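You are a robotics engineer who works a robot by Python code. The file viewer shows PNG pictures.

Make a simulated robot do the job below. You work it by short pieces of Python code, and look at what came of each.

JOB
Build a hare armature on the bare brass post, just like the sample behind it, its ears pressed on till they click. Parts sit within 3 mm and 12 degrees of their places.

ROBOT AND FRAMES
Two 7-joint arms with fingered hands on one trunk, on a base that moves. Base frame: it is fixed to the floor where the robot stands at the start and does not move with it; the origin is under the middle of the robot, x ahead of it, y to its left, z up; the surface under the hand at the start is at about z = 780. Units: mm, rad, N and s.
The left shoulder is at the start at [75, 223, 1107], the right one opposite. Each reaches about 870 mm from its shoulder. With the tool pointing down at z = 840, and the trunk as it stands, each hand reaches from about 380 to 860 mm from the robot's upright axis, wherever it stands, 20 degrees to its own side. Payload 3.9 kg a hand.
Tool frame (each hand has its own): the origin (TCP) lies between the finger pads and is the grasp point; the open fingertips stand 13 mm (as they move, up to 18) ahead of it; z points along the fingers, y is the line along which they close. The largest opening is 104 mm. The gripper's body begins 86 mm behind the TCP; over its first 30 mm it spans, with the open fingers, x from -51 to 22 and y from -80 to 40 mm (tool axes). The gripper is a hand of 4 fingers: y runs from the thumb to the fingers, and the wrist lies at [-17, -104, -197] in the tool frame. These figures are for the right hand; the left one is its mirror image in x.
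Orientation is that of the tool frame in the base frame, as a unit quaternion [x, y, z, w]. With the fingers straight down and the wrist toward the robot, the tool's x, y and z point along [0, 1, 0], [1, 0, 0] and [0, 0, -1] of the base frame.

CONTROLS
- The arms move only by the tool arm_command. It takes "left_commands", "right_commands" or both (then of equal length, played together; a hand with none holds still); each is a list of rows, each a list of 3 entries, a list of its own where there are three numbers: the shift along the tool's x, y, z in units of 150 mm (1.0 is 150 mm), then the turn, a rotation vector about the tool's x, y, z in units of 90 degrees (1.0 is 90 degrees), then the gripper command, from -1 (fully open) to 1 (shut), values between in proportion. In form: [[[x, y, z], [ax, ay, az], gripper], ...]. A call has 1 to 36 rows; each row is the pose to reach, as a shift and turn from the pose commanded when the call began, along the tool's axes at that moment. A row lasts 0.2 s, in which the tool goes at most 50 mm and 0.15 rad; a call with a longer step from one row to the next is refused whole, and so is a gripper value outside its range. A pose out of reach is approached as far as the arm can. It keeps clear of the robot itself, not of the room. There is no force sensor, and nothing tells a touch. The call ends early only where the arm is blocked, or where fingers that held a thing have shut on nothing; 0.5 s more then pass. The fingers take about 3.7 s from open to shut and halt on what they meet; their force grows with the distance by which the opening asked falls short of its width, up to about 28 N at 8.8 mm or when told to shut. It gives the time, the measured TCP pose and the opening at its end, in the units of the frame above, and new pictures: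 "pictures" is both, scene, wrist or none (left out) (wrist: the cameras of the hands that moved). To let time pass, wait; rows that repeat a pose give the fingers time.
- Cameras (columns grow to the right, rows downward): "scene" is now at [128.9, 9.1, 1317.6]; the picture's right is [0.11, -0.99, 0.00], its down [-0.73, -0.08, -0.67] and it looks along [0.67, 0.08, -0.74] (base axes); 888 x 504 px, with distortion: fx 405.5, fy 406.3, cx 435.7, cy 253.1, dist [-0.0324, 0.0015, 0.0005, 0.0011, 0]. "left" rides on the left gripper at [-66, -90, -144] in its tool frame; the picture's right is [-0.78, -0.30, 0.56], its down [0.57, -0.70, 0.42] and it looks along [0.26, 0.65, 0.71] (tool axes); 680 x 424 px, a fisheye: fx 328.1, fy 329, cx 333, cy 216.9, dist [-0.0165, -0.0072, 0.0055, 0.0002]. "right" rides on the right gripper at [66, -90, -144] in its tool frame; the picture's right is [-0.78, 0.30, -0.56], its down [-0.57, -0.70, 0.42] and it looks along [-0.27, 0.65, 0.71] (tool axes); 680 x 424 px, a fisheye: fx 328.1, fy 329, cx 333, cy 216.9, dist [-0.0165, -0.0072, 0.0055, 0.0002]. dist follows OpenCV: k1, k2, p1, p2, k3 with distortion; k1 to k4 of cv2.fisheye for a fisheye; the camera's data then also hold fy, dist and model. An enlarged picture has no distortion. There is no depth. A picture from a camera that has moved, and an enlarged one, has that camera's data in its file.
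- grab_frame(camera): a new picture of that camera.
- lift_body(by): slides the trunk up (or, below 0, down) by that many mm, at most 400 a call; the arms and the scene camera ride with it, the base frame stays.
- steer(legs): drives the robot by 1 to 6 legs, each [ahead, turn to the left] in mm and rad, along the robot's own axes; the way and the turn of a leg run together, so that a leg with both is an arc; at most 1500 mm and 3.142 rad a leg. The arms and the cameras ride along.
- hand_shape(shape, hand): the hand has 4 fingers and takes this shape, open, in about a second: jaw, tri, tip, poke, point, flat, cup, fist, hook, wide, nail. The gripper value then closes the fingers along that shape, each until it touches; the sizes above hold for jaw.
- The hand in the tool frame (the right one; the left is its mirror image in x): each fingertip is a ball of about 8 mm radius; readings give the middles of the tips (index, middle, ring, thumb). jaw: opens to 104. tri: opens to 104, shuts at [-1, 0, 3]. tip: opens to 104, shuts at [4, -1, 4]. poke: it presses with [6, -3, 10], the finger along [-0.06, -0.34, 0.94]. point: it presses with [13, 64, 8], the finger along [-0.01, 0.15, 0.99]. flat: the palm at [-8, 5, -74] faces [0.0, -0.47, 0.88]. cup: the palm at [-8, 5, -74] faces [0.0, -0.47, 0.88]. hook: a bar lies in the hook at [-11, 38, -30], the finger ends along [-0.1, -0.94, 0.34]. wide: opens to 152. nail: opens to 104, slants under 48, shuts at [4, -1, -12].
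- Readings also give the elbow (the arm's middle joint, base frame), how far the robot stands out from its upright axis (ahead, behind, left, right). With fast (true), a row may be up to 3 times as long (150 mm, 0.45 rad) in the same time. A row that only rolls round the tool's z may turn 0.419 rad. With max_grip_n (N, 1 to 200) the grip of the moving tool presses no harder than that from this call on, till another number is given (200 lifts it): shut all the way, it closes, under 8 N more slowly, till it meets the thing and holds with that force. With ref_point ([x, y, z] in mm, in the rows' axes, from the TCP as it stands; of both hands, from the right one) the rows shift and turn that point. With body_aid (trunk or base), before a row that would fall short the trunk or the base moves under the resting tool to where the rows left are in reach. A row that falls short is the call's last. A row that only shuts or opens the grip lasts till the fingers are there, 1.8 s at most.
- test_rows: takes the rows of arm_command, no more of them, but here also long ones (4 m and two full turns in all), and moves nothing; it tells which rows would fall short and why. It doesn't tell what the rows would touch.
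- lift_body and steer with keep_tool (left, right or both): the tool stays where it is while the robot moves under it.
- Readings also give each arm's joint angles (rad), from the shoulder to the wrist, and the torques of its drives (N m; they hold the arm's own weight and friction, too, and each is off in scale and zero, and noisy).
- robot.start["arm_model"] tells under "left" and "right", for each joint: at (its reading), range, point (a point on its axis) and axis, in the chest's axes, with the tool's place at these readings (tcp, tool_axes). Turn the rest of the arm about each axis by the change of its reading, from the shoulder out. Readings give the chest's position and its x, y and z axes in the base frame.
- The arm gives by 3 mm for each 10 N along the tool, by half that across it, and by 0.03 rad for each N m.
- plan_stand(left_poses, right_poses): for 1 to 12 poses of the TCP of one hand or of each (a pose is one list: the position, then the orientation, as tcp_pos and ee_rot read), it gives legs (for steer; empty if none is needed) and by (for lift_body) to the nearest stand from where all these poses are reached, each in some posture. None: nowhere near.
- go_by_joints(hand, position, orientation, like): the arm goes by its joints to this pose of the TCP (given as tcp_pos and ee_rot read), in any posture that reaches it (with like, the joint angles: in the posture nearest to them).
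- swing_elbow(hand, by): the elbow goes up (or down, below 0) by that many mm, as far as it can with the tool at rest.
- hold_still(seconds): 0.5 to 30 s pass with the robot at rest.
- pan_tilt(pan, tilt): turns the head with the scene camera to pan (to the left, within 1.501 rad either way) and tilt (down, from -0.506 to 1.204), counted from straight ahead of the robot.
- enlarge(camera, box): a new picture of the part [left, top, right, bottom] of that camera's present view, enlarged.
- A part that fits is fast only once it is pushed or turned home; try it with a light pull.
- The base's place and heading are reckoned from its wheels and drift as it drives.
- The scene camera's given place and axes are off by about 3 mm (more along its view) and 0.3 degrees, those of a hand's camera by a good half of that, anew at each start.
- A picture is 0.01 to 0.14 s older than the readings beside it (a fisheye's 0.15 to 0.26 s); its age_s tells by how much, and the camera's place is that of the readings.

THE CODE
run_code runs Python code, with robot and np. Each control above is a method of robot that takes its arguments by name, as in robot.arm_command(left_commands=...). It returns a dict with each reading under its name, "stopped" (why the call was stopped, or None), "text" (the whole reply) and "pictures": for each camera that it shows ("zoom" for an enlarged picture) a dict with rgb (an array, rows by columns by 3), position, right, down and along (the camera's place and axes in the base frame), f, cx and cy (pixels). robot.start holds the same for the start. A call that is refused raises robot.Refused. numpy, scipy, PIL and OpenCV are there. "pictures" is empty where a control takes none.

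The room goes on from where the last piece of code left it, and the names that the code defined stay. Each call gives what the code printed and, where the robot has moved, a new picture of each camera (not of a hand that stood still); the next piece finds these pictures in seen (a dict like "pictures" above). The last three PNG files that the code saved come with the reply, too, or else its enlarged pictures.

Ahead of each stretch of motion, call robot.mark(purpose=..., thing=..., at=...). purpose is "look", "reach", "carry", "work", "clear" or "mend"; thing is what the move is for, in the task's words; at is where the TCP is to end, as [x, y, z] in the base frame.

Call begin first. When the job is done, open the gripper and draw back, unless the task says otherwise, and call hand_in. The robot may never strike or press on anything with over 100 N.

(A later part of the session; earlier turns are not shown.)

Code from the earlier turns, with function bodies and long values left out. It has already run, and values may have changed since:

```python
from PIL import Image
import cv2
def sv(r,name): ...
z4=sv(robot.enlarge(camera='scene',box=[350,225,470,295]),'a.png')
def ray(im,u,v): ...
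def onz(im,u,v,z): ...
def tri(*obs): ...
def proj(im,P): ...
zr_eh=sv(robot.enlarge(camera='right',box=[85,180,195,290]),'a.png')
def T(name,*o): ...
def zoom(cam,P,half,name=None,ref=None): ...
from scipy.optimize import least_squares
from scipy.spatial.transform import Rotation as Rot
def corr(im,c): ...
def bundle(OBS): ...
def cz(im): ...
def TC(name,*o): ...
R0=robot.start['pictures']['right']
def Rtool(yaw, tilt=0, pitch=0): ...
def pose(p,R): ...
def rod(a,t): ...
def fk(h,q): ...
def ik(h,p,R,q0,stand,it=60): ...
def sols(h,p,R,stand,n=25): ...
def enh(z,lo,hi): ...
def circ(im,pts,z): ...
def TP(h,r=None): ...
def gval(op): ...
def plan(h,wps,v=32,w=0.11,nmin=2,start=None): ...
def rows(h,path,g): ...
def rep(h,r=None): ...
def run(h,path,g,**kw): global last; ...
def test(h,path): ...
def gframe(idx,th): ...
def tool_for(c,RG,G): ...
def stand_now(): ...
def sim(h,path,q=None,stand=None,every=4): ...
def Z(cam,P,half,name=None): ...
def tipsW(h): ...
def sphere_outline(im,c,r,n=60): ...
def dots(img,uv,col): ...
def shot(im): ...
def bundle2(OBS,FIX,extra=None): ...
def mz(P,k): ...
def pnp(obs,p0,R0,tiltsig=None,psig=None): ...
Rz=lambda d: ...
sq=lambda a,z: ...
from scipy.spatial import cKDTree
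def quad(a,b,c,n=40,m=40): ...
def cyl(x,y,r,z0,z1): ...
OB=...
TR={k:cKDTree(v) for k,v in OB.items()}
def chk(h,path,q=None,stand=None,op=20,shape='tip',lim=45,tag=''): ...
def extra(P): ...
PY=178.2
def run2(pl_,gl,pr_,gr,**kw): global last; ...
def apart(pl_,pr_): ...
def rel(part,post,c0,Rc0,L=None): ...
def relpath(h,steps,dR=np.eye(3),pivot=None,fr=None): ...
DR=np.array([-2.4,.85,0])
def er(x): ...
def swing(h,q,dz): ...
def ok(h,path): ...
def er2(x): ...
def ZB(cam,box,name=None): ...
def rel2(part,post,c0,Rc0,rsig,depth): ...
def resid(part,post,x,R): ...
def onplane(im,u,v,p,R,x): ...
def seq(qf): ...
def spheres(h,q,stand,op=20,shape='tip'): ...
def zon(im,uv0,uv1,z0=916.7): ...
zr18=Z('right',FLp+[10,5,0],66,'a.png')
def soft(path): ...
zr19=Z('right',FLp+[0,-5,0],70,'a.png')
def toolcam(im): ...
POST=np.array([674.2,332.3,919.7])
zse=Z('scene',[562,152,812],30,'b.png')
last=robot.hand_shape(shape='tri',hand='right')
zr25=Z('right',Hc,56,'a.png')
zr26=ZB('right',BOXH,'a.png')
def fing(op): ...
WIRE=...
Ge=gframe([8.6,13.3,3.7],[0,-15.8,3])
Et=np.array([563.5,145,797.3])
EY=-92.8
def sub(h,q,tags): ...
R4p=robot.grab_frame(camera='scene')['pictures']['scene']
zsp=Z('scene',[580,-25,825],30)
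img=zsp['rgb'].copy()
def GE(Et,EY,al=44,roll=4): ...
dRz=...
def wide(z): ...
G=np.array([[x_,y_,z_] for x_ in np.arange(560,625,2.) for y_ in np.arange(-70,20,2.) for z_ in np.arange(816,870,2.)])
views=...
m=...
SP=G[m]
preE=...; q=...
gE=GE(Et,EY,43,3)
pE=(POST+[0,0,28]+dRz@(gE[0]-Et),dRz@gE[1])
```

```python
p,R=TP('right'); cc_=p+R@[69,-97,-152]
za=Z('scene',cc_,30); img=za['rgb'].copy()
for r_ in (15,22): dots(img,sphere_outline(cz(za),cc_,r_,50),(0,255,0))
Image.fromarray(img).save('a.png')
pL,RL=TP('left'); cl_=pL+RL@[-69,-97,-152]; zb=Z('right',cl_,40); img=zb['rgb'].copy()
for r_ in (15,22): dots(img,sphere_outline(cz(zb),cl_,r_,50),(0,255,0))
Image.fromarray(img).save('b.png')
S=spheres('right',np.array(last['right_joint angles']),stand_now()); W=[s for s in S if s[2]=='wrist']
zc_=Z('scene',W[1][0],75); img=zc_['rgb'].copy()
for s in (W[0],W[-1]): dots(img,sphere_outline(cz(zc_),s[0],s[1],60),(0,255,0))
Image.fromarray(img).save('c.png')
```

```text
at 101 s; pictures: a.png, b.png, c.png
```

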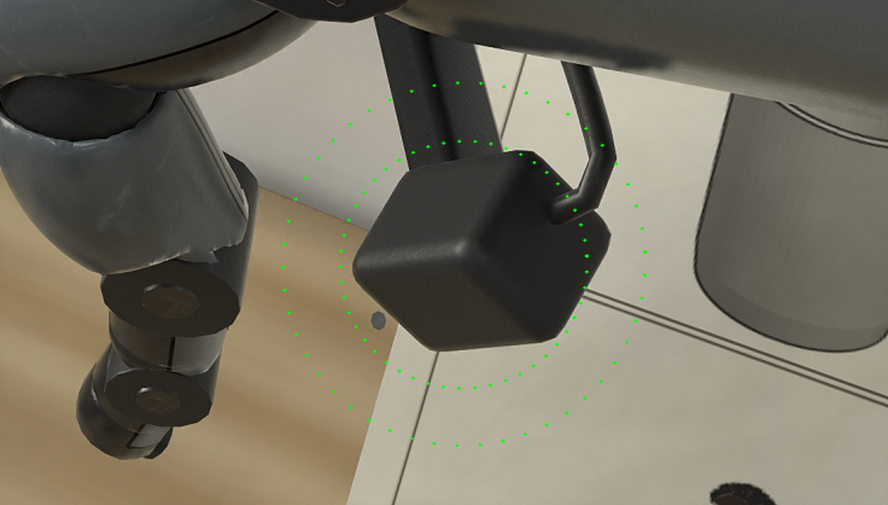

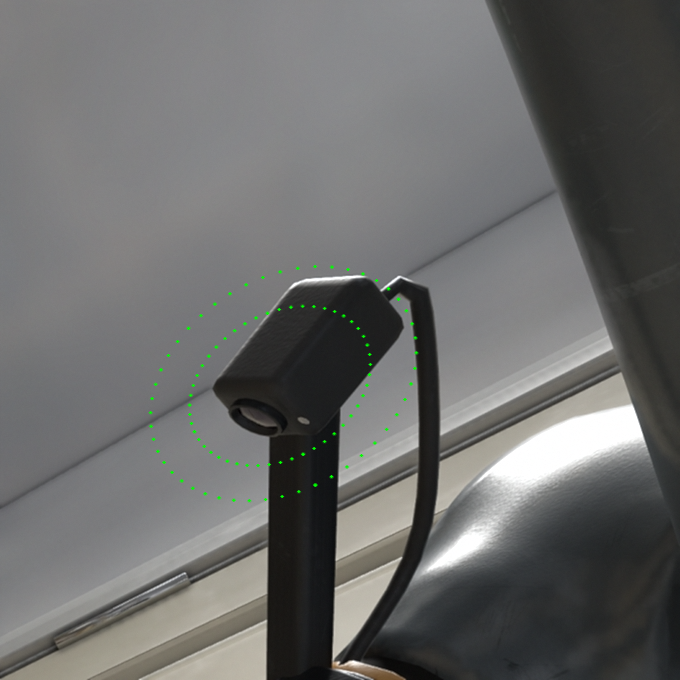

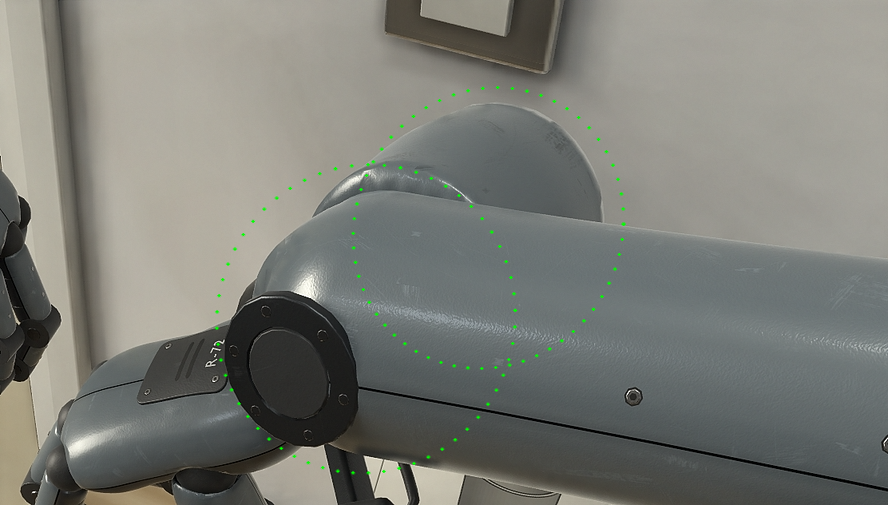

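```python
_sph3=spheres
def spheres(h,q,stand,op=20,shape='tip'):
    S=[s for s in _sph3(h,q,stand,op,shape) if s[2]!='cam']
    x,y,th,z=stand; Rb=rod([0,0,1],th); p,R,_,_=fk(h,q); m=1 if h=='right' else -1
    return S+[(Rb@(p+R@[70*m,-99,-154])+[x,y,z],17,'cam')]
def GE(Et,EY,al=43,roll=4,yaw=5):
    RG=Rz(yaw)@Rot.from_rotvec(Rz(EY)[:,0]*np.radians(roll)).as_matrix()@Rtool(EY-90,-al)
    return tool_for(Et+Rz(EY)@[3,0,-6.5],RG,Ge)
def wires(g,op,Et,EY):
    S=fing(op); C=(np.array([s[0] for s in S])@g[1].T+g[0]-Et)@Rz(EY); D=np.linalg.norm(C[:,None]-WIRE,axis=2).min(1)-np.array([s[1] for s in S])-2; d={}
    for s,v in zip(S,D): k=s[2][:1]; d[k]=min(d.get(k,99),round(float(v),1))
    return d
for al,roll,yaw in ((44,4,4),(44,4,6),(43,3,4),(44,5,5)):
    gE=GE(Et,EY,al,roll,yaw); preE=(gE[0]+Rz(EY)@[18,0,32],gE[1]); print(al,roll,yaw,wires(gE,26,Et,EY))
    p1=plan('right',[(preE[0]+[15,20,90],preE[1]),preE],v=28,w=.12)
    q=np.array(last['right_joint angles'])
    for a_ in p1+[gE]: q=ik('right',*a_,q,stand_now())[0]
    sub('right',q,('cam','bracket','wrist','fore','elbow','flange','palm','thenar'))
```

```text
44 4 4 {'i': 5.0, 't': 3.7, 'm': 10.7, 'r': 5.9}
     arm only {'card': (18, 'wrist'), 'strip': (18, 'cam'), 'ears': (29, 'thenar'), 'table': (27, 'thenar')}
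44 4 6 {'i': 5.4, 't': 3.3, 'm': 11.5, 'r': 6.5}
     arm only {'card': (14, 'wrist'), 'strip': (23, 'cam'), 'ears': (29, 'thenar'), 'table': (27, 'thenar')}
43 3 4 {'i': 4.9, 't': 3.8, 'm': 10.2, 'r': 4.9}
     arm only {'card': (16, 'wrist'), 'strip': (19, 'cam'), 'ears': (29, 'thenar'), 'table': (27, 'thenar')}
44 5 5 {'i': 5.3, 't': 3.3, 'm': 11.0, 'r': 6.2}
     arm only {'card': (19, 'wrist'), 'strip': (20, 'cam'), 'ears': (29, 'thenar'), 'table': (28, 'thenar')}
at 101 s; pictures: none, as the robot has not moved
```

```python
gE=GE(Et,EY,44,4,4); preE=(gE[0]+Rz(EY)@[18,0,32],gE[1])
robot.mark(purpose='reach',thing='ears',at=[float(v) for v in gE[0]])
last=robot.hand_shape(shape='tip',hand='right')
p1=soft(plan('right',[(preE[0]+[12,15,90],preE[1]),preE],v=28,w=.12))
chk('right',p1,op=50); assert ok('right',p1+[gE])
run('right',p1,gval(32),max_grip_n=8)
zr31=Z('right',Et+[0,3,10],70,'a.png'); zs31=Z('scene',Et+[0,0,15],30,'b.png')
```

```text
n 17 err 0.000 margin (np.float64(0.65), 2, 0) q [ 0.97  0.6  -1.19  1.73  2.13 -1.08 -2.23] elb [ 507. -321. 1049.] wr [665. -17. 966.] {'ears': (25, 'index', 16), 'card': (35, 'wrist', 16), 'strip': (39, 'cam', 16), 'table': (30, 'thumb', 16)}
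right t 106.1 stopped None tcp [563.4, 125.7, 829.8] [-0.578, 0.725, 0.288, 0.239] gap 34.1 
  tips [[9.2, 23.8, 3.7], [-10.6, -3.1, -46.6], [-30.1, -6.4, -53.4], [-0.5, -25.0, 2.2]] 
  q [0.974, 0.599, -1.196, 1.73, 2.128, -1.079, -2.225] elbow [506.0, -319.4, 1050.2] 
  tq [13.21, 0.68, 8.06, 3.09, 0.4, 0.05, 0.07]
  err [1.23 0.79 1.49] [-0.07 -0.23  0.15]
at 106 s; pictures: scene, right, a.png, b.png
```

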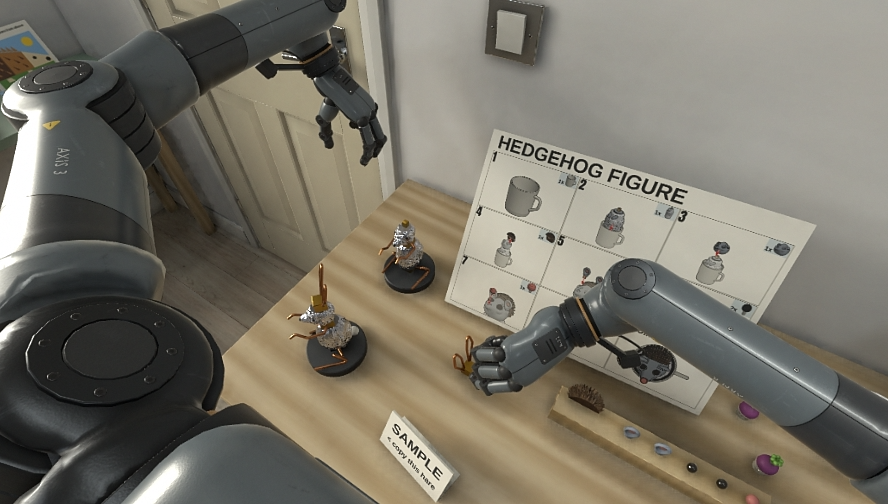

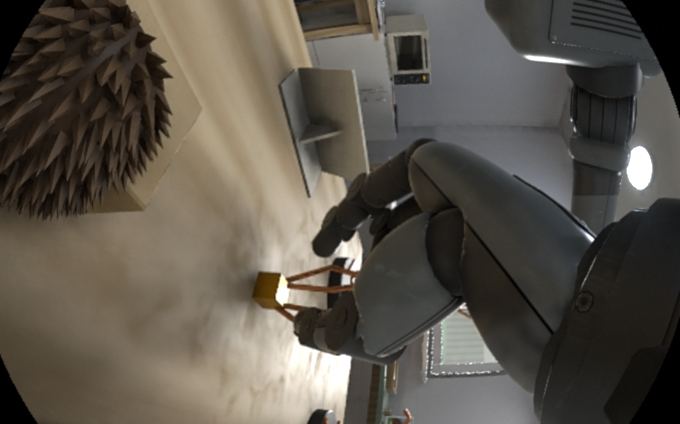

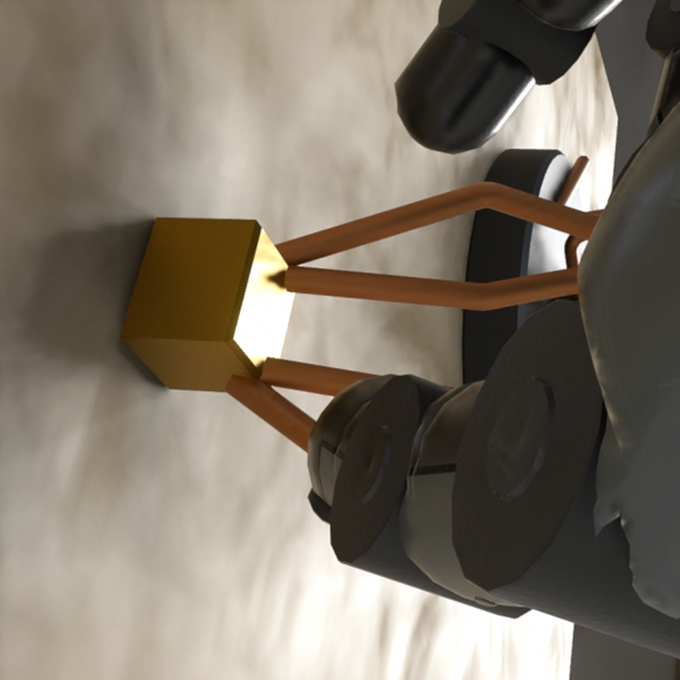

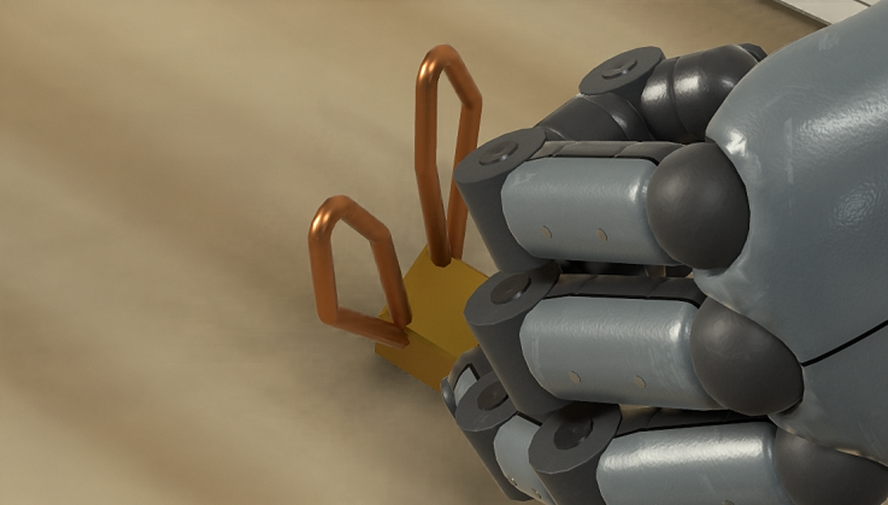

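```python
def EM(v):
    a,h=v[:2]; o,i_,t=v[2:5],v[5:8],v[8:11]; mir=np.array([1,-1,1])
    return {'tfl':[a,a,-.8],'tfr':[a,-a,-.8],'tbl':[-a,a,-.8],'tbr':[-a,-a,-.8],'bfl':[a,a,-h+.8],'bfr':[a,-a,-h+.8],'bbl':[-a,a,-h+.8],'bbr':[-a,-a,-h+.8],'Lo':o,'Ro':o*mir,'Li':i_,'Ri':i_*mir,'Lt':t,'Rt':t*mir}
EO=[(zr31,dict(bfr=(157,218),tfr=(255,219),tfl=(226,339),bfl=(121,339),bbl=(169,389),Ro=(487,196),Ri=(485,296))),
(zse,dict(tfl=(547,306),tfr=(498,380),tbl=(461,259),bfr=(494,415),bbr=(409,364),Ro=(361,328),Ri=(415,246),Lo=(506,115),Li=(459,180),Lt=(476,68),Rt=(372,219))),
(z4,dict(tfl=(323,272),tfr=(305,329),bfr=(310,370),bbr=(235,363),bfl=(327,314),Ro=(190,299),Ri=(210,237),Lo=(246,138),Li=(227,190),Lt=(210,94),Rt=(168,208))),
(zr_eh,dict(tfl=(347,286),tfr=(296,324),bfr=(297,347),Ro=(175,289),Ri=(232,239),Lo=(332,167),Li=(282,203),Lt=(298,134),Rt=(180,222)))]
def re_(x):
    M=EM(x[:11]); r=[]
    for k,(im,o) in enumerate(EO):
        t=Et+x[12+3*k:15+3*k]-(DR if k>1 else 0); W=np.array([M[n] for n in o])@Rz(x[11]).T+t
        r+=list(((proj(cz(im),W)-list(o.values()))*((W-im['position'])@im['along'])[:,None]/im['f']/.25).ravel())+list(x[12+3*k:15+3*k]/2)
    return r
f_=least_squares(re_,np.r_[9,16,-11.7,25,25,-12,8,25,-16.5,18,46,EY,np.zeros(12)]); print(f_.x,np.std(f_.fun)); ME=EM(f_.x[:11]); EY=f_.x[11]
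def eo(im,**o): return (im,[ME[n] for n in o],list(o.values()))
pb,Rb=pnp([eo(zr31,**EO[0][1])],Et,Rz(EY),tiltsig=.15,psig=np.array([3,3,2.]))
pc,Rc=toolcam(zr31); print(pc,TP('right')[0]); print((np.array([[8.6,13.3,3.7],[0,-15.8,3]])@Rc.T+pc-pb)@Rz(EY))
img=zs31['rgb'].copy(); pm,Rm=TP('right')
for c_,r_,t_ in fing(34):
    if t_ in('ring1','index2'): dots(img,sphere_outline(cz(zs31),pm+Rm@c_,r_,16),(0,255,0))
Image.fromarray(img).save('a.png')
```

```text
[  8.84  16.6  -11.15  24.97  25.45 -11.05   7.72  27.38 -15.4   17.68  47.82 -92.6    3.58  -4.13  -0.08  -2.17   0.15   0.47  -1.15   0.56  -2.15  -0.78
   0.86  -1.58] 1.2024610000714453
pos [567.4  140.07 797.58] yaw -93.01 axis lean deg [-0.27 -0.11] rms 1.98 sd [0.13 0.31 0.14] [0.13 0.11 0.22]
[566.22 124.75 829.75] [563.4 125.7 829.8]
[[ 17.28 -15.21  25.54]
 [ 15.2   14.98  27.78]]
at 106 s; pictures: a.png
```

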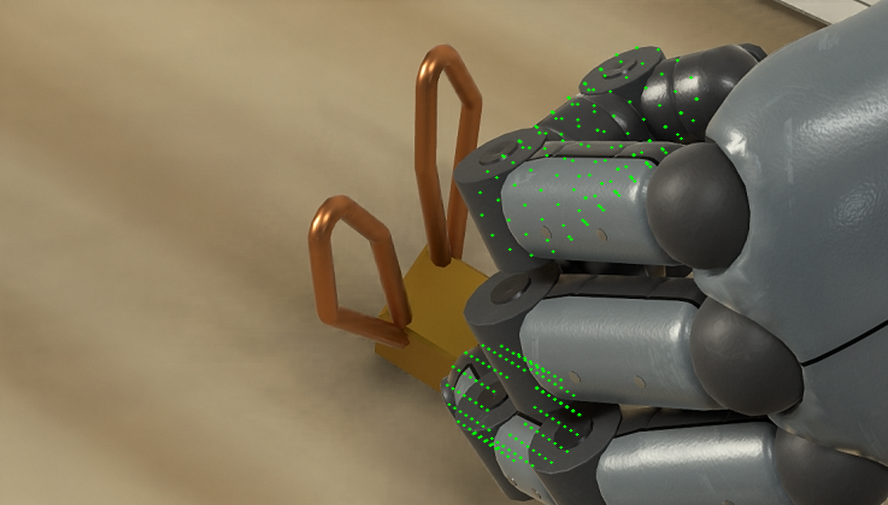

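```python
img=zr31['rgb'].copy(); tw_=np.array(last['right_fingertips'])@Rc.T+pc
dots(img,sphere_outline(cz(zr31),tw_[0],7.6),(0,255,0)); dots(img,sphere_outline(cz(zr31),tw_[3],9.1),(0,255,0)); Image.fromarray(img).save('c.png')
dv=Rz(EY)@[-14.8,-.8,0]
path=relpath('right',[[dv[0]*k,dv[1]*k,-z] for k,z in ((.15,3),(.45,10),(.75,18),(.95,25),(1,29.8),(1,31))])
q=chk('right',path,op=30); sub('right',q,('cam','bracket','wrist','fore','elbow','flange')); assert ok('right',path)
run('right',path,gval(30))
BOXE=[260,220,390,350]
zr32=ZB('right',BOXE,'a.png'); zl32=Z('left',Et+[0,0,0],34); zs32=Z('scene',Et+[0,0,15],24)
Image.fromarray(np.hstack([zl32['rgb'],np.pad(zs32['rgb'],((0,175),(0,0),(0,0)))])).save('b.png')
```

```text
n 6 err 0.001 margin (np.float64(0.73), 7, 4) q [ 0.95  0.52 -1.23  1.63  2.1  -1.07 -2.27] elb [ 507. -300. 1035.] wr [666.  -1. 937.] {'card': (20, 'wrist', 5), 'strip': (20, 'cam', 5), 'ears': (5, 'thumb', 4), 'table': (3, 'thumb', 5)}
     arm only {'card': (20, 'wrist'), 'strip': (20, 'cam'), 'table': (50, 'cam')}
right t 107.5 stopped None tcp [563.7, 139.9, 797.6] [-0.578, 0.725, 0.288, 0.239] gap 32.8 
  tips [[8.5, 21.5, 3.6], [-10.6, -3.1, -46.6], [-30.1, -6.4, -53.4], [0.1, -23.9, 3.4]] 
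  q [0.944, 0.515, -1.218, 1.628, 2.091, -1.075, -2.271] elbow [506.2, -297.6, 1030.4] 
  tq [12.88, 0.79, 7.78, 3.66, 0.42, 0.09, 0.08]
  err [ 0.43 -0.62 -1.2 ] [0. 0. 0.]
at 108 s; pictures: scene, right, c.png, a.png, b.png
```

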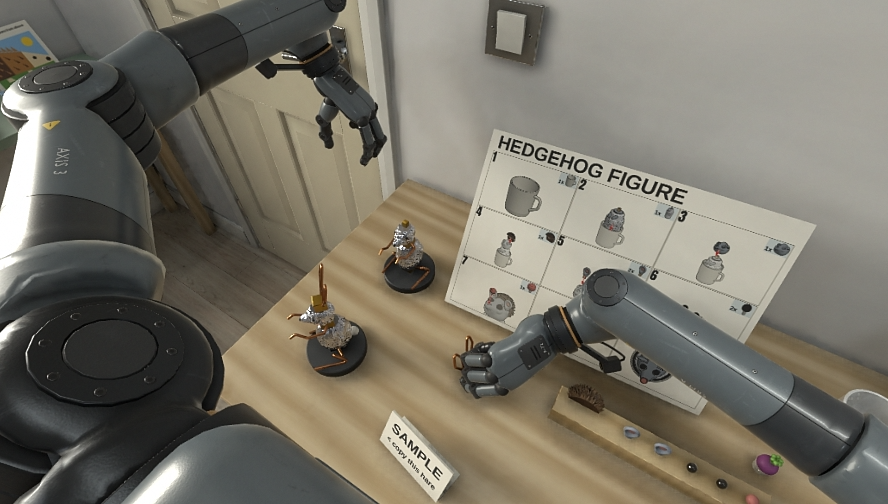

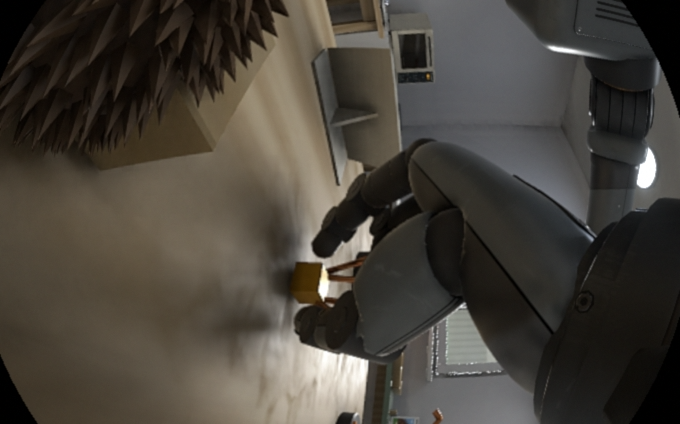

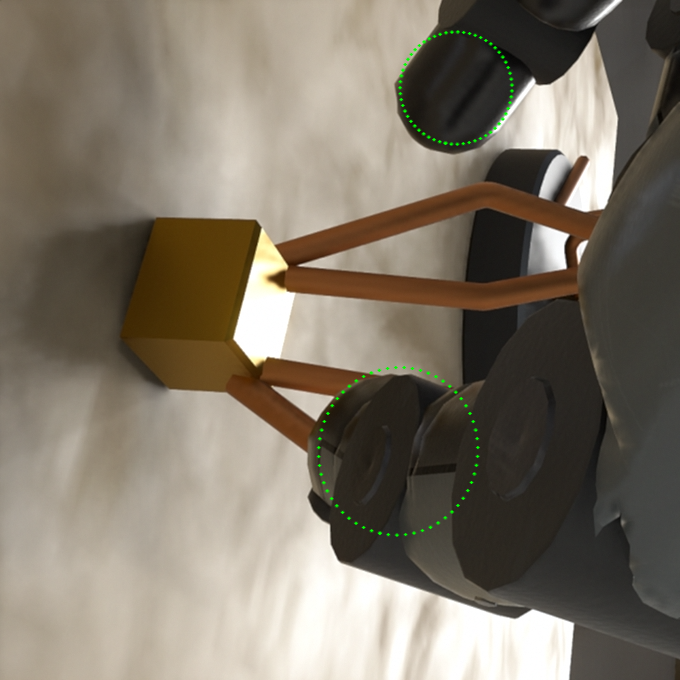

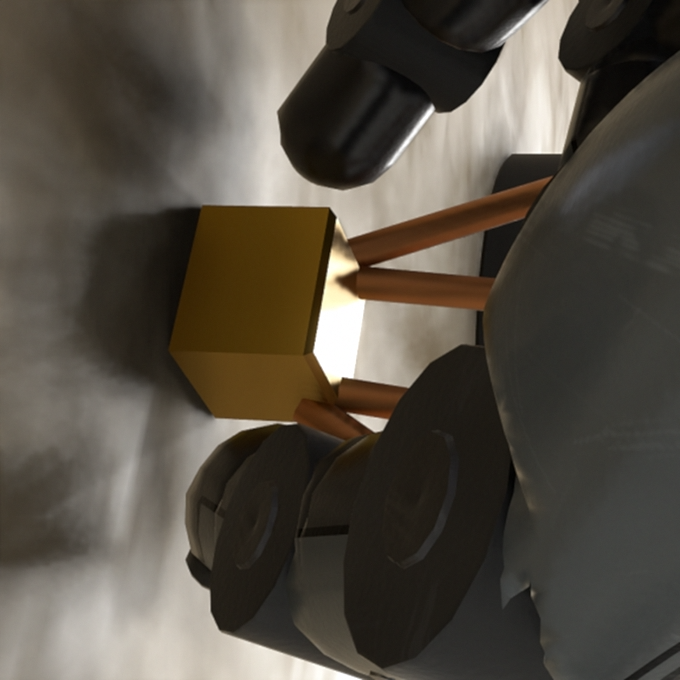

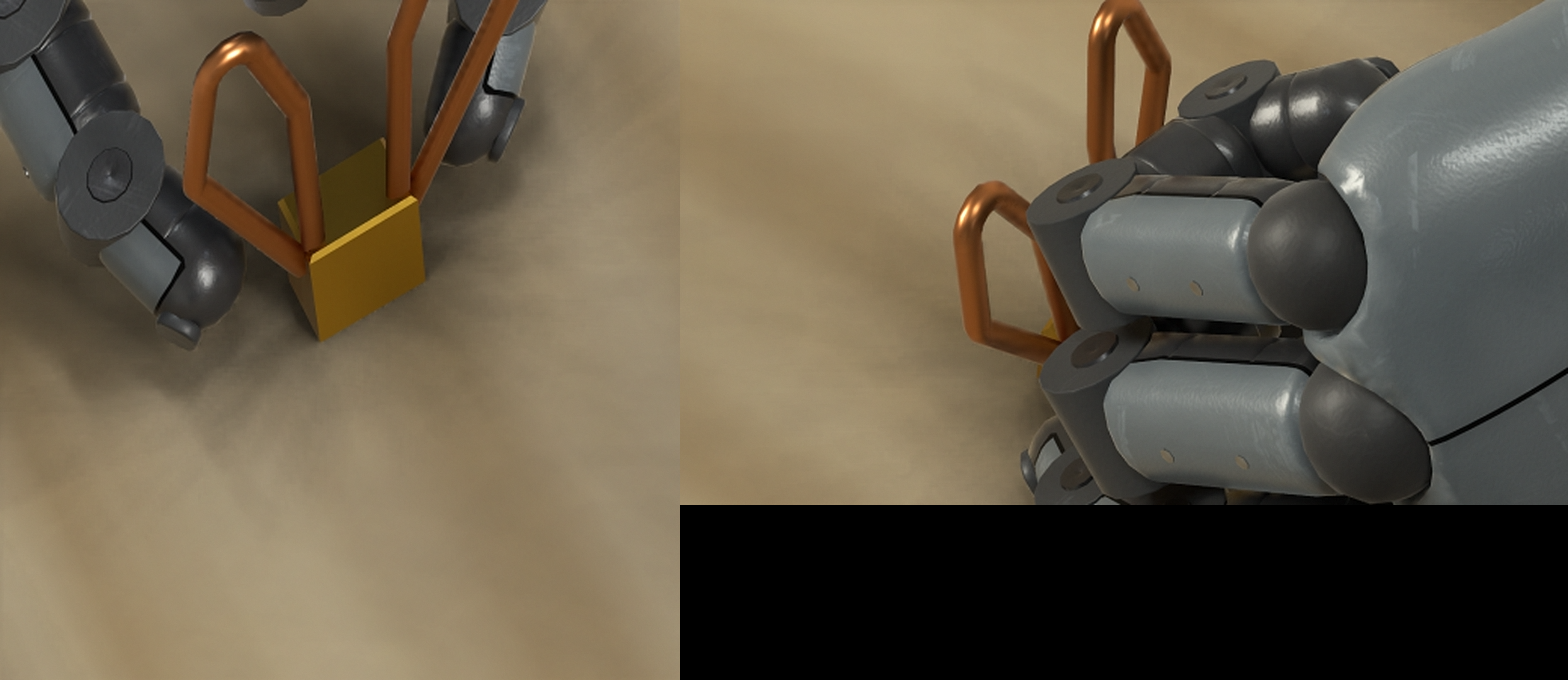

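```python
def tips_vs(objobs,tipobs,p0,R0_):
    ims=[o[0] for o in objobs]; pm,Rm=TP('right'); tl=np.array(last['right_fingertips'])[[0,3]]@Rm.T
    def res(x):
        r=[]
        for k,((im,M,uv),tu) in enumerate(zip(objobs,tipobs)):
            t=p0+x[3+3*k:6+3*k]; W=np.array(M)@R0_.T+t; c_=cz(im)
            r+=list(((proj(c_,W)-uv)*((W-im['position'])@im['along'])[:,None]/im['f']/.25).ravel())+list(x[3+3*k:6+3*k]/3)
            W=tl+t+x[:3]; r+=list(((proj(c_,W)-tu)*((W-im['position'])@im['along'])[:,None]/im['f']/.6).ravel())
        return r
    s=least_squares(res,np.r_[pm-p0,np.zeros(3*len(ims))]); print('tips in cap frame',(tl+s.x[:3])@R0_,'closed',(np.array([[8.6,13.3,3.7],[0,-15.8,3]])@Rm.T+s.x[:3])@R0_,s.x[3:],np.std(s.fun)); return s.x[:3]
tv=tips_vs([eo(zr32,bfr=(201,205),tfr=(329,207),tfl=(303,353),bfl=(168,351),bbl=(214,417)),eo(zl32,tbl=(310,263),tbr=(419,203),bbl=(321,342),bbr=(427,278),tfl=(277,204),tfr=(384,138),Lo=(196,187),Li=(299,108))],[[(344,123),(277,516)],[(468,124),(198,275)]],Et,Rz(EY))
```

```text
tips in cap frame [[  4.85 -21.56  -2.06]
 [  4.54  24.61  -2.62]] closed [[  5.84 -13.52  -3.36]
 [  3.76  16.68  -1.12]] [ 3.67 -5.73 -1.93 -1.32  2.05  0.55] 1.069662731970386
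at 108 s; pictures: none, as the robot has not moved
```

```python
dv=Rz(EY)@[-1.6,-.8,-4.3]; path=relpath('right',[dv*.7,dv,dv,dv])
run('right',path,[gval(30),gval(26),1,1],max_grip_n=8)
zr33=ZB('right',BOXE,'a.png'); zl33=Z('left',Et+[0,0,0],34,'b.png'); Egrasp=TP('right')
```

```text
right t 109.1 stopped None tcp [561.1, 141.0, 794.8] [-0.577, 0.726, 0.289, 0.238] gap 21.6 
  tips [[7.9, 14.8, 3.0], [-10.8, -3.6, -52.7], [-30.0, -7.2, -60.9], [0.1, -13.5, 2.3]] 
  q [0.939, 0.506, -1.22, 1.621, 2.087, -1.073, -2.274] elbow [504.9, -299.3, 1031.2] 
  tq [12.77, 1.84, 7.02, 2.49, -0.05, 0.13, 0.1]
  err [-1.87 -0.53  1.5 ] [ 0.01  0.21 -0.09]
at 109 s; pictures: scene, right, a.png, b.png
```

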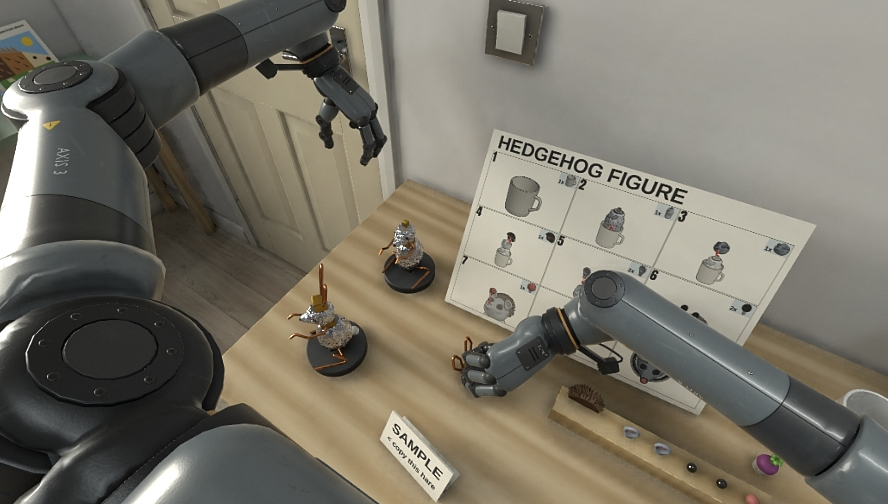

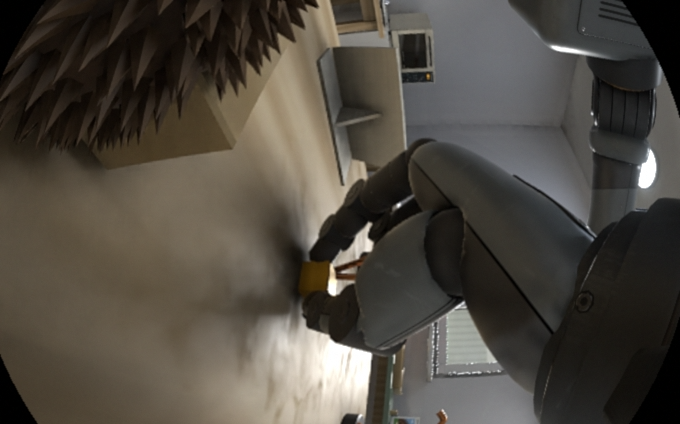

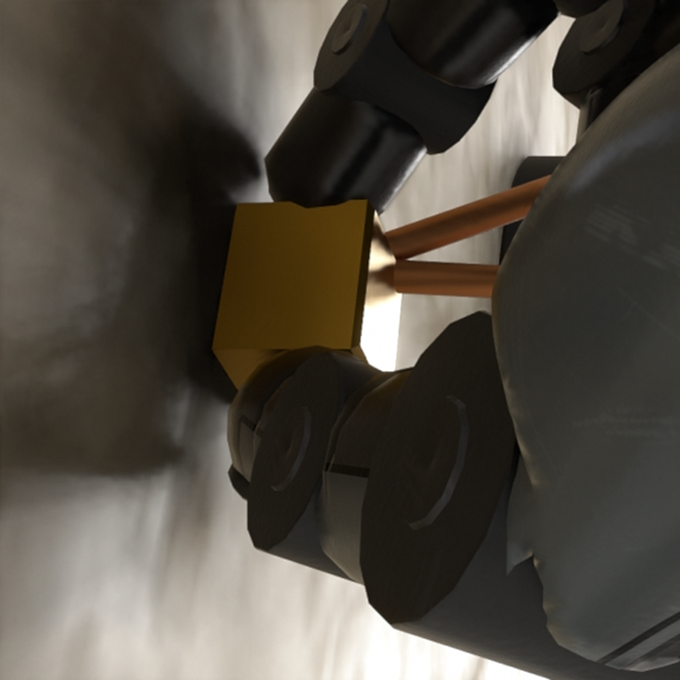

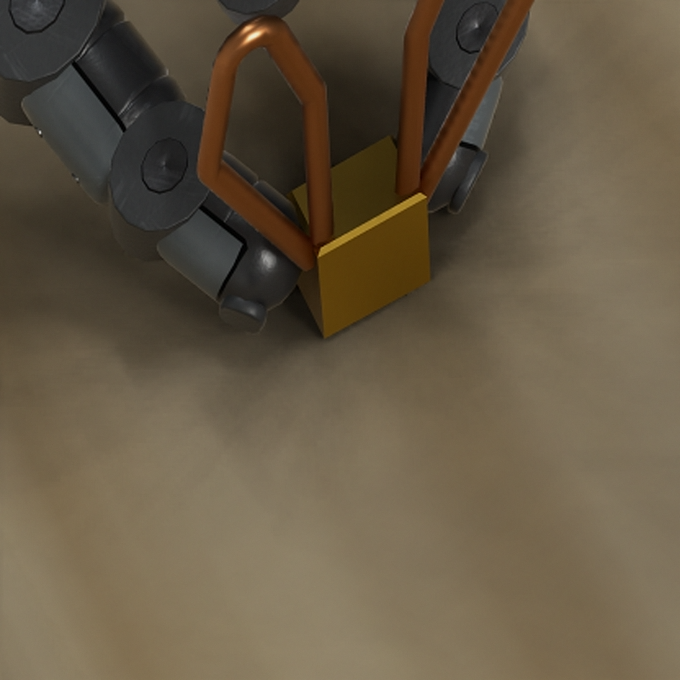

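```python
oE=[eo(zr33,bfr=(237,203),tfr=(367,199),tfl=(349,350),bfl=(212,349)),eo(zl33,tbl=(318,258),tbr=(427,199),bbl=(325,339),bbr=(431,280),tfl=(292,192),tfr=(389,135),Lo=(209,171),Li=(315,95))]
pb1,Rb1=pnp(oE[:1],Et,Rz(EY),tiltsig=3); pb2,Rb2=pnp(oE[1:],Et,Rz(EY),tiltsig=3,psig=np.array([2,2,1]))
pm,Rm=TP('right'); Rb=Rot.from_matrix([Rb1,Rb2]).mean([.3,.7]).as_matrix()
capw=pm+Rm@np.array([4.,.8,2.7])+Rb@[-3.3,0,6.3]; inh=(Rm.T@(capw-pm),Rm.T@Rb)
goal=tool_for(POST+[0,0,30],Rz(PY),inh); p,R=pm,Rm
for hh,rr in ((45,-20),(60,-10)):
    path=soft([(p+[0,0,4],R),(p+[0,0,13],R)]+plan('right',[(p+[2,8,130],R),(goal[0]+[-35,-90,hh],Rz(rr)@R),(goal[0]+[-6,-18,hh-12],goal[1]),goal],start=(p+[0,0,13],R),v=30,w=.12))
    q=np.array(last['right_joint angles']); o=[]
    for a_ in path: q,e,pts=ik('right',*a_,q,stand_now()); o.append((int(pts[3][2]),round(float(q[5]),2)))
    print(o); chk('right',path,op=16,lim=70)
print(apart([TP('left')],path),ok('right',path+[(goal[0]-[0,0,36],goal[1])]))
```

```text
pos [565.08 139.83 797.56] yaw -91.38 axis lean deg [-1.82 -0.82] rms 0.55 sd [0.39 0.75 0.29] [0.66 0.24 0.65]
pos [560.62 147.75 798.55] yaw -93.06 axis lean deg [-2.53  0.1 ] rms 2.44 sd [0.21 0.77 0.62] [0.19 0.11 0.21]
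[(1032, -1.07), (1036, -1.07), (1039, -1.07), (1049, -1.07), (1061, -1.08), (1074, -1.09), (1087, -1.09), (1098, -1.02), (1106, -0.97), (1115, -0.94), (1123, -0.89), (1133, -0.76), (1148, -0.6), (1175, -0.41), (1199, -0.24), (1153, -0.4), (1118, -0.55), (1093, -0.68), (1077, -0.8), (1066, -0.92), (1060, -1.02), (1057, -1.07), (1052, -1.02), (1050, -1.01), (1050, -1.0)]
 n 25 err 0.000 margin (np.float64(0.35), 2, 23) q [ 1.17 -0.05 -1.36  1.44  0.1  -1.    0.4 ] elb [ 511. -126. 1051.] wr [ 531.  220. 1082.] {'card': (21, 'wrist', 0), 'strip': (18, 'cam', 0), 'ears': (-4, 'thumb', 0), 'table': (3, 'index', 0), 'hare': (16, 'thumb', 24), 'sample': (48, 'cam', 24), 'hedge': (65, 'elbow', 23)}
[(1032, -1.07), (1036, -1.07), (1039, -1.07), (1048, -1.07), (1060, -1.08), (1072, -1.08), (1085, -1.09), (1096, -1.07), (1105, -1.07), (1113, -1.07), (1121, -1.08), (1129, -1.07), (1133, -0.94), (1141, -0.79), (1154, -0.64), (1178, -0.46), (1218, -0.24), (1188, -0.31), (1147, -0.48), (1121, -0.62), (1104, -0.75), (1092, -0.86), (1085, -0.97), (1081, -1.07), (1074, -1.05), (1067, -1.01), (1065, -1.0), (1065, -0.99)]
 n 28 err 0.001 margin (np.float64(0.37), 2, 26) q [ 1.23 -0.03 -1.4   1.45  0.13 -0.99  0.47] elb [ 519. -128. 1065.] wr [ 531.  220. 1082.] {'card': (21, 'wrist', 0), 'strip': (18, 'cam', 0), 'ears': (-4, 'thumb', 0), 'table': (3, 'index', 0), 'hare': (16, 'thumb', 27), 'sample': (48, 'cam', 27)}
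apart (102, 26, 'index', 'fing')
102 True
at 109 s; pictures: scene
```

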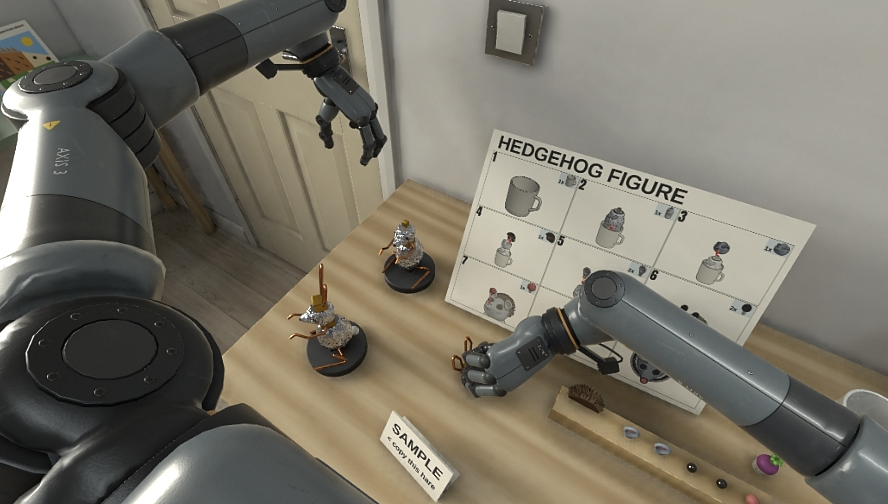

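```python
path=soft([(p+[0,0,4],R),(p+[0,0,13],R)]+plan('right',[(p+[2,6,125],R),(goal[0]+[-38,-100,52],Rz(-22)@R),(goal[0]+[-6,-18,40],goal[1]),goal],start=(p+[0,0,13],R),v=30,w=.1))
chk('right',path,op=16,lim=70); assert ok('right',path+[(goal[0]-[0,0,36],goal[1])])
robot.mark(purpose='carry',thing='ears',at=[float(v) for v in goal[0]-[0,0,22]])
run('right',path,1); print([l for l in last['text'].split('\n') if 'reach' in l])
zr34=ZB('right',[225,225,375,375],'a.png'); zl34=Z('left',POST+[0,0,25],50,'b.png'); zs34=Z('scene',POST+[0,0,15],30,'c.png')
```

```text
n 27 err 0.001 margin (np.float64(0.36), 2, 25) q [ 1.19 -0.04 -1.38  1.44  0.11 -1.    0.43] elb [ 515. -127. 1057.] wr [ 531.  220. 1082.] {'card': (21, 'wrist', 0), 'strip': (18, 'cam', 0), 'ears': (-4, 'thumb', 0), 'table': (3, 'index', 0), 'hare': (16, 'thumb', 26), 'sample': (48, 'cam', 26)}
right t 114.9 stopped None tcp [674.4, 329.7, 946.3] [0.106, 0.921, 0.056, 0.37] gap 15.6 
  tips [[7.9, 14.2, 3.6], [-11.1, -3.3, -53.1], [-29.9, -6.7, -61.2], [-0.1, -14.4, 2.5]] 
  q [1.26, -0.016, -1.429, 1.45, 0.143, -0.981, 0.504] elbow [522.8, -128.6, 1070.6] 
  tq [12.37, -1.28, 8.76, 2.48, -1.08, 0.24, 0.04]
  err [ 2.67 -0.9  -1.57] [-0.15 -0.17  0.02]
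[]
at 115 s; pictures: scene, right, a.png, b.png, c.png
```

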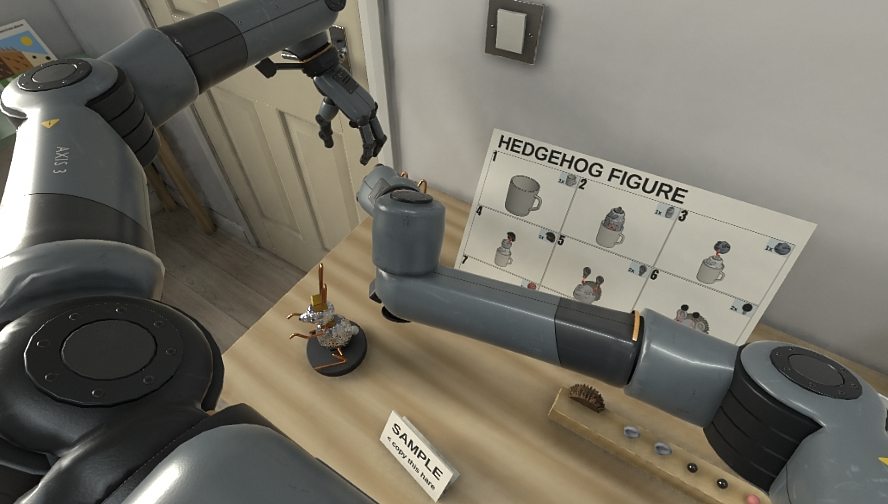

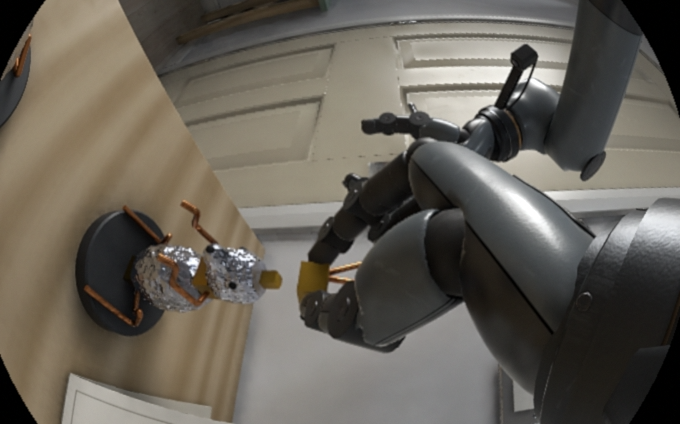

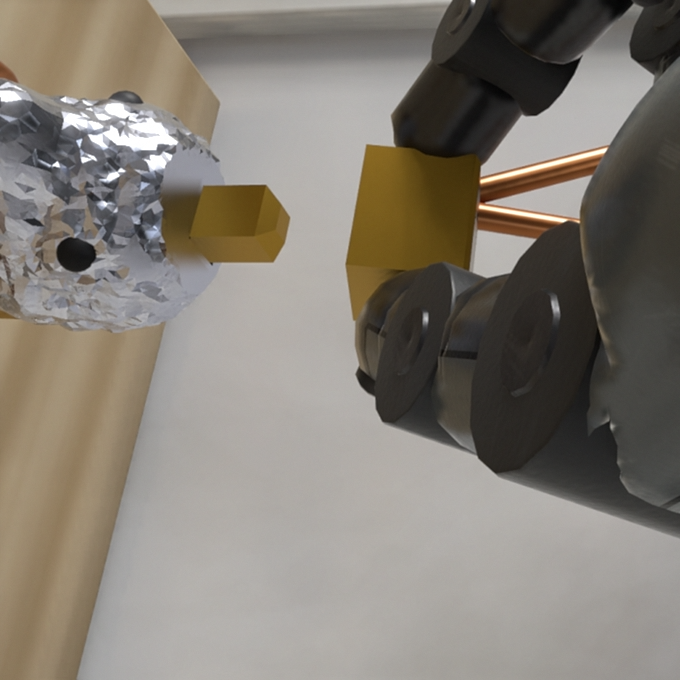

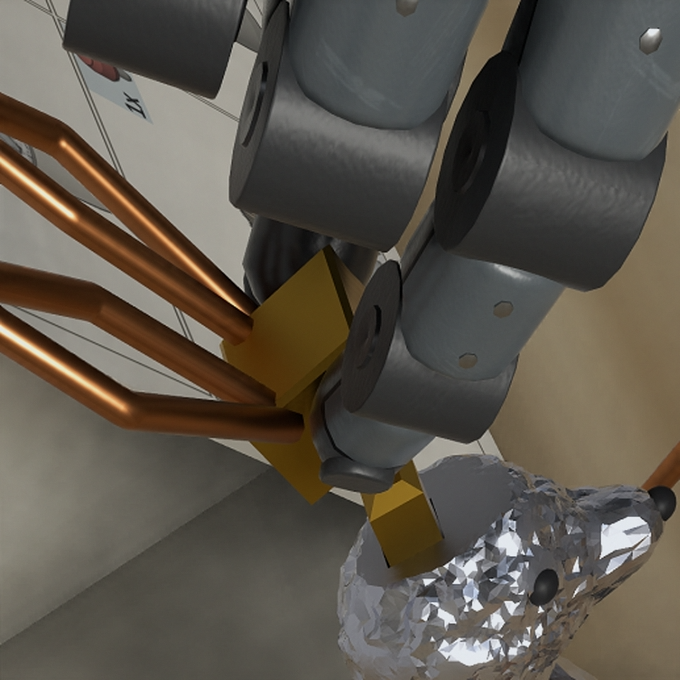

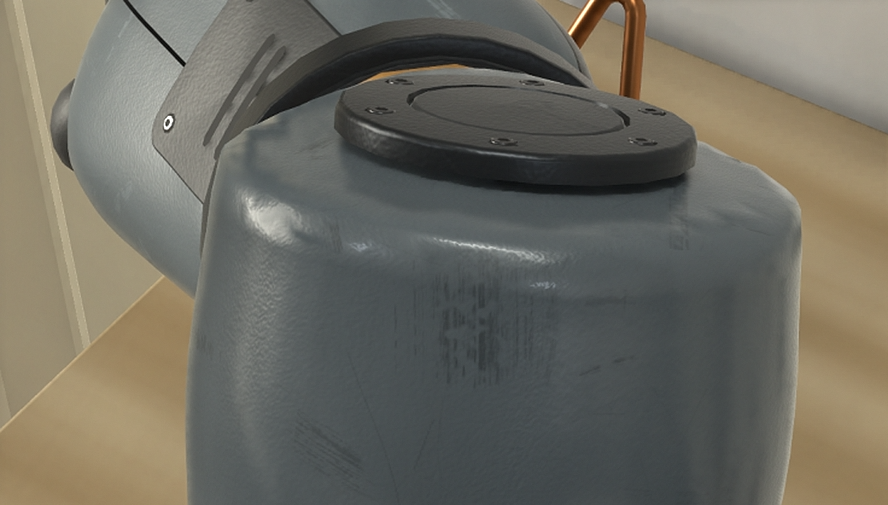

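```python
part=[eo(zr34,bfr=(366,144),tfr=(475,154),bfl=(346,264)),eo(zl34,tfl=(329,247),tbl=(219,345),bbr=(314,505),Ro=(127,411),Ri=(97,300),Li=(80,222),Lo=(60,137))]
post=[(zr34,[[4,-4,0],[4,4,0],[-4,4,0],[4,-4,-8.8],[4,4,-8.8]],[(266,184),(254,235),(272,262),(204,185),(191,236)]),(zl34,[[-4,-4,0],[4,-4,0]],[(370,521),(424,491)])]
b,Rb,x=rel2(part,post,POST+[0,0,30],Rz(PY),np.array([20,20,20.]),16); resid(part,post,x,Rb)
zl34b=Z('left',POST+[15,0,50],70,'a.png')
```

```text
top [ 4.43 -1.12 28.94] bottom [ 0.93 -1.07 13.32] sd [0.22 0.21 0.2 ] yaw 177.66 post yaw 178.15 lean [12.52 -0.18] sd [0.32 0.33 0.37] post [673.88 331.96 916.56] rms 0.80
left [ 0.3  -0.81  0.24] [ 0.02  0.01 -0.01]
right [ 0.82 -0.63  1.39] [ 0.02  0.04 -0.  ]
part right [ 0.03  0.07 -0.04  0.01 -0.04 -0.17]
part left [ 0.14  0.01  0.3   0.   -0.48 -0.27  0.4   0.1  -0.12  0.18 -0.61 -0.55  0.28  0.45]
post right [-0.24 -0.02 -0.21  0.11 -0.03 -0.02  0.31 -0.02  0.26  0.03]
post left [ 0.1   0.01 -0.01  0.04]
at 115 s; pictures: a.png
```

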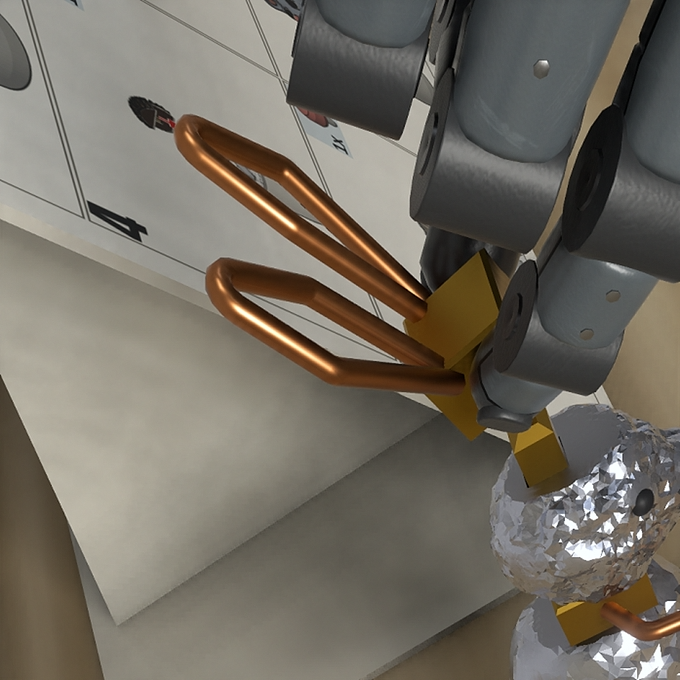

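```python
rv=Rot.from_matrix(Rz(178.15)@Rb.T).as_rotvec(); dR=Rot.from_rotvec(rv*1.12).as_matrix()
zs_=(1,3,5,7,10,13,15.5,17.3)
path=relpath('right',[[-.6,1.07,-z] for z in zs_],dR,x[6:9]+b,fr=[.2,.55,.87,1,1,1,1,1])
low=relpath('right',[[-.6,1.07,-30]],dR,x[6:9]+b)
q=chk('right',path+low,op=16,lim=70); sub('right',q,('cam','bracket','wrist','fore','elbow','flange','palm','thenar','upper')); assert ok('right',path+low)
```

```text
n 9 err 0.001 margin (np.float64(0.35), 2, 8) q [ 1.2  -0.05 -1.59  1.37 -0.21 -0.98  0.65] elb [ 514. -125. 1052.] wr [ 502.  219. 1011.] {'sample': (28, 'flange', 8), 'hare': (-7, 'thumb', 8), 'hedge': (67, 'elbow', 8)}
     arm only {'sample': (28, 'flange'), 'hare': (25, 'thenar')}
at 115 s; pictures: scene
```

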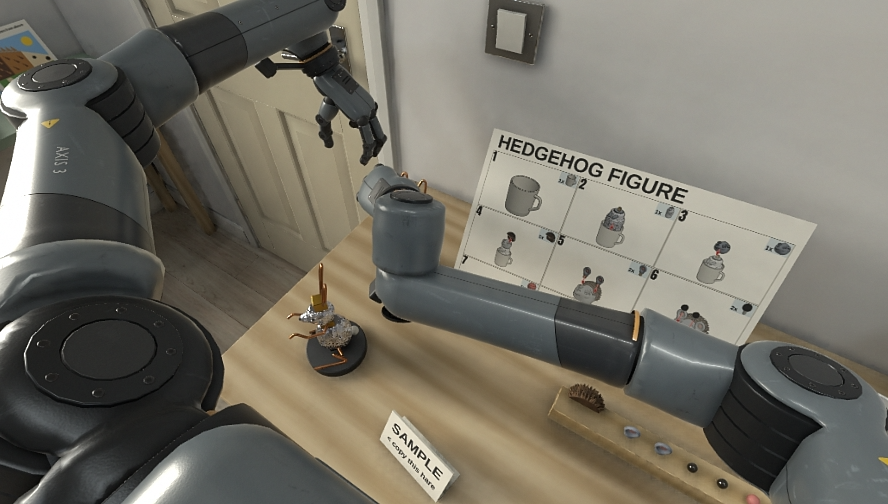

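```python
run('right',path,1)
zr35=ZB('right',[225,225,375,375],'a.png'); zl35=Z('left',POST+[5,0,20],56,'b.png')
```

```text
right t 116.8 stopped None tcp [670.2, 330.8, 929.3] [0.094, 0.869, 0.072, 0.48] gap 15.8 
  tips [[7.9, 14.2, 3.6], [-11.1, -3.3, -53.1], [-29.9, -6.7, -61.2], [-0.1, -14.4, 2.5]] 
  q [1.339, -0.026, -1.651, 1.403, -0.124, -1.002, 0.752] elbow [527.4, -123.4, 1086.8] 
  tq [12.1, -0.19, 8.87, 0.85, -1.0, -0.25, 0.09]
  err [0.39 0.01 0.89] [0.31 0.02 0.14]
at 117 s; pictures: scene, right, a.png, b.png
```

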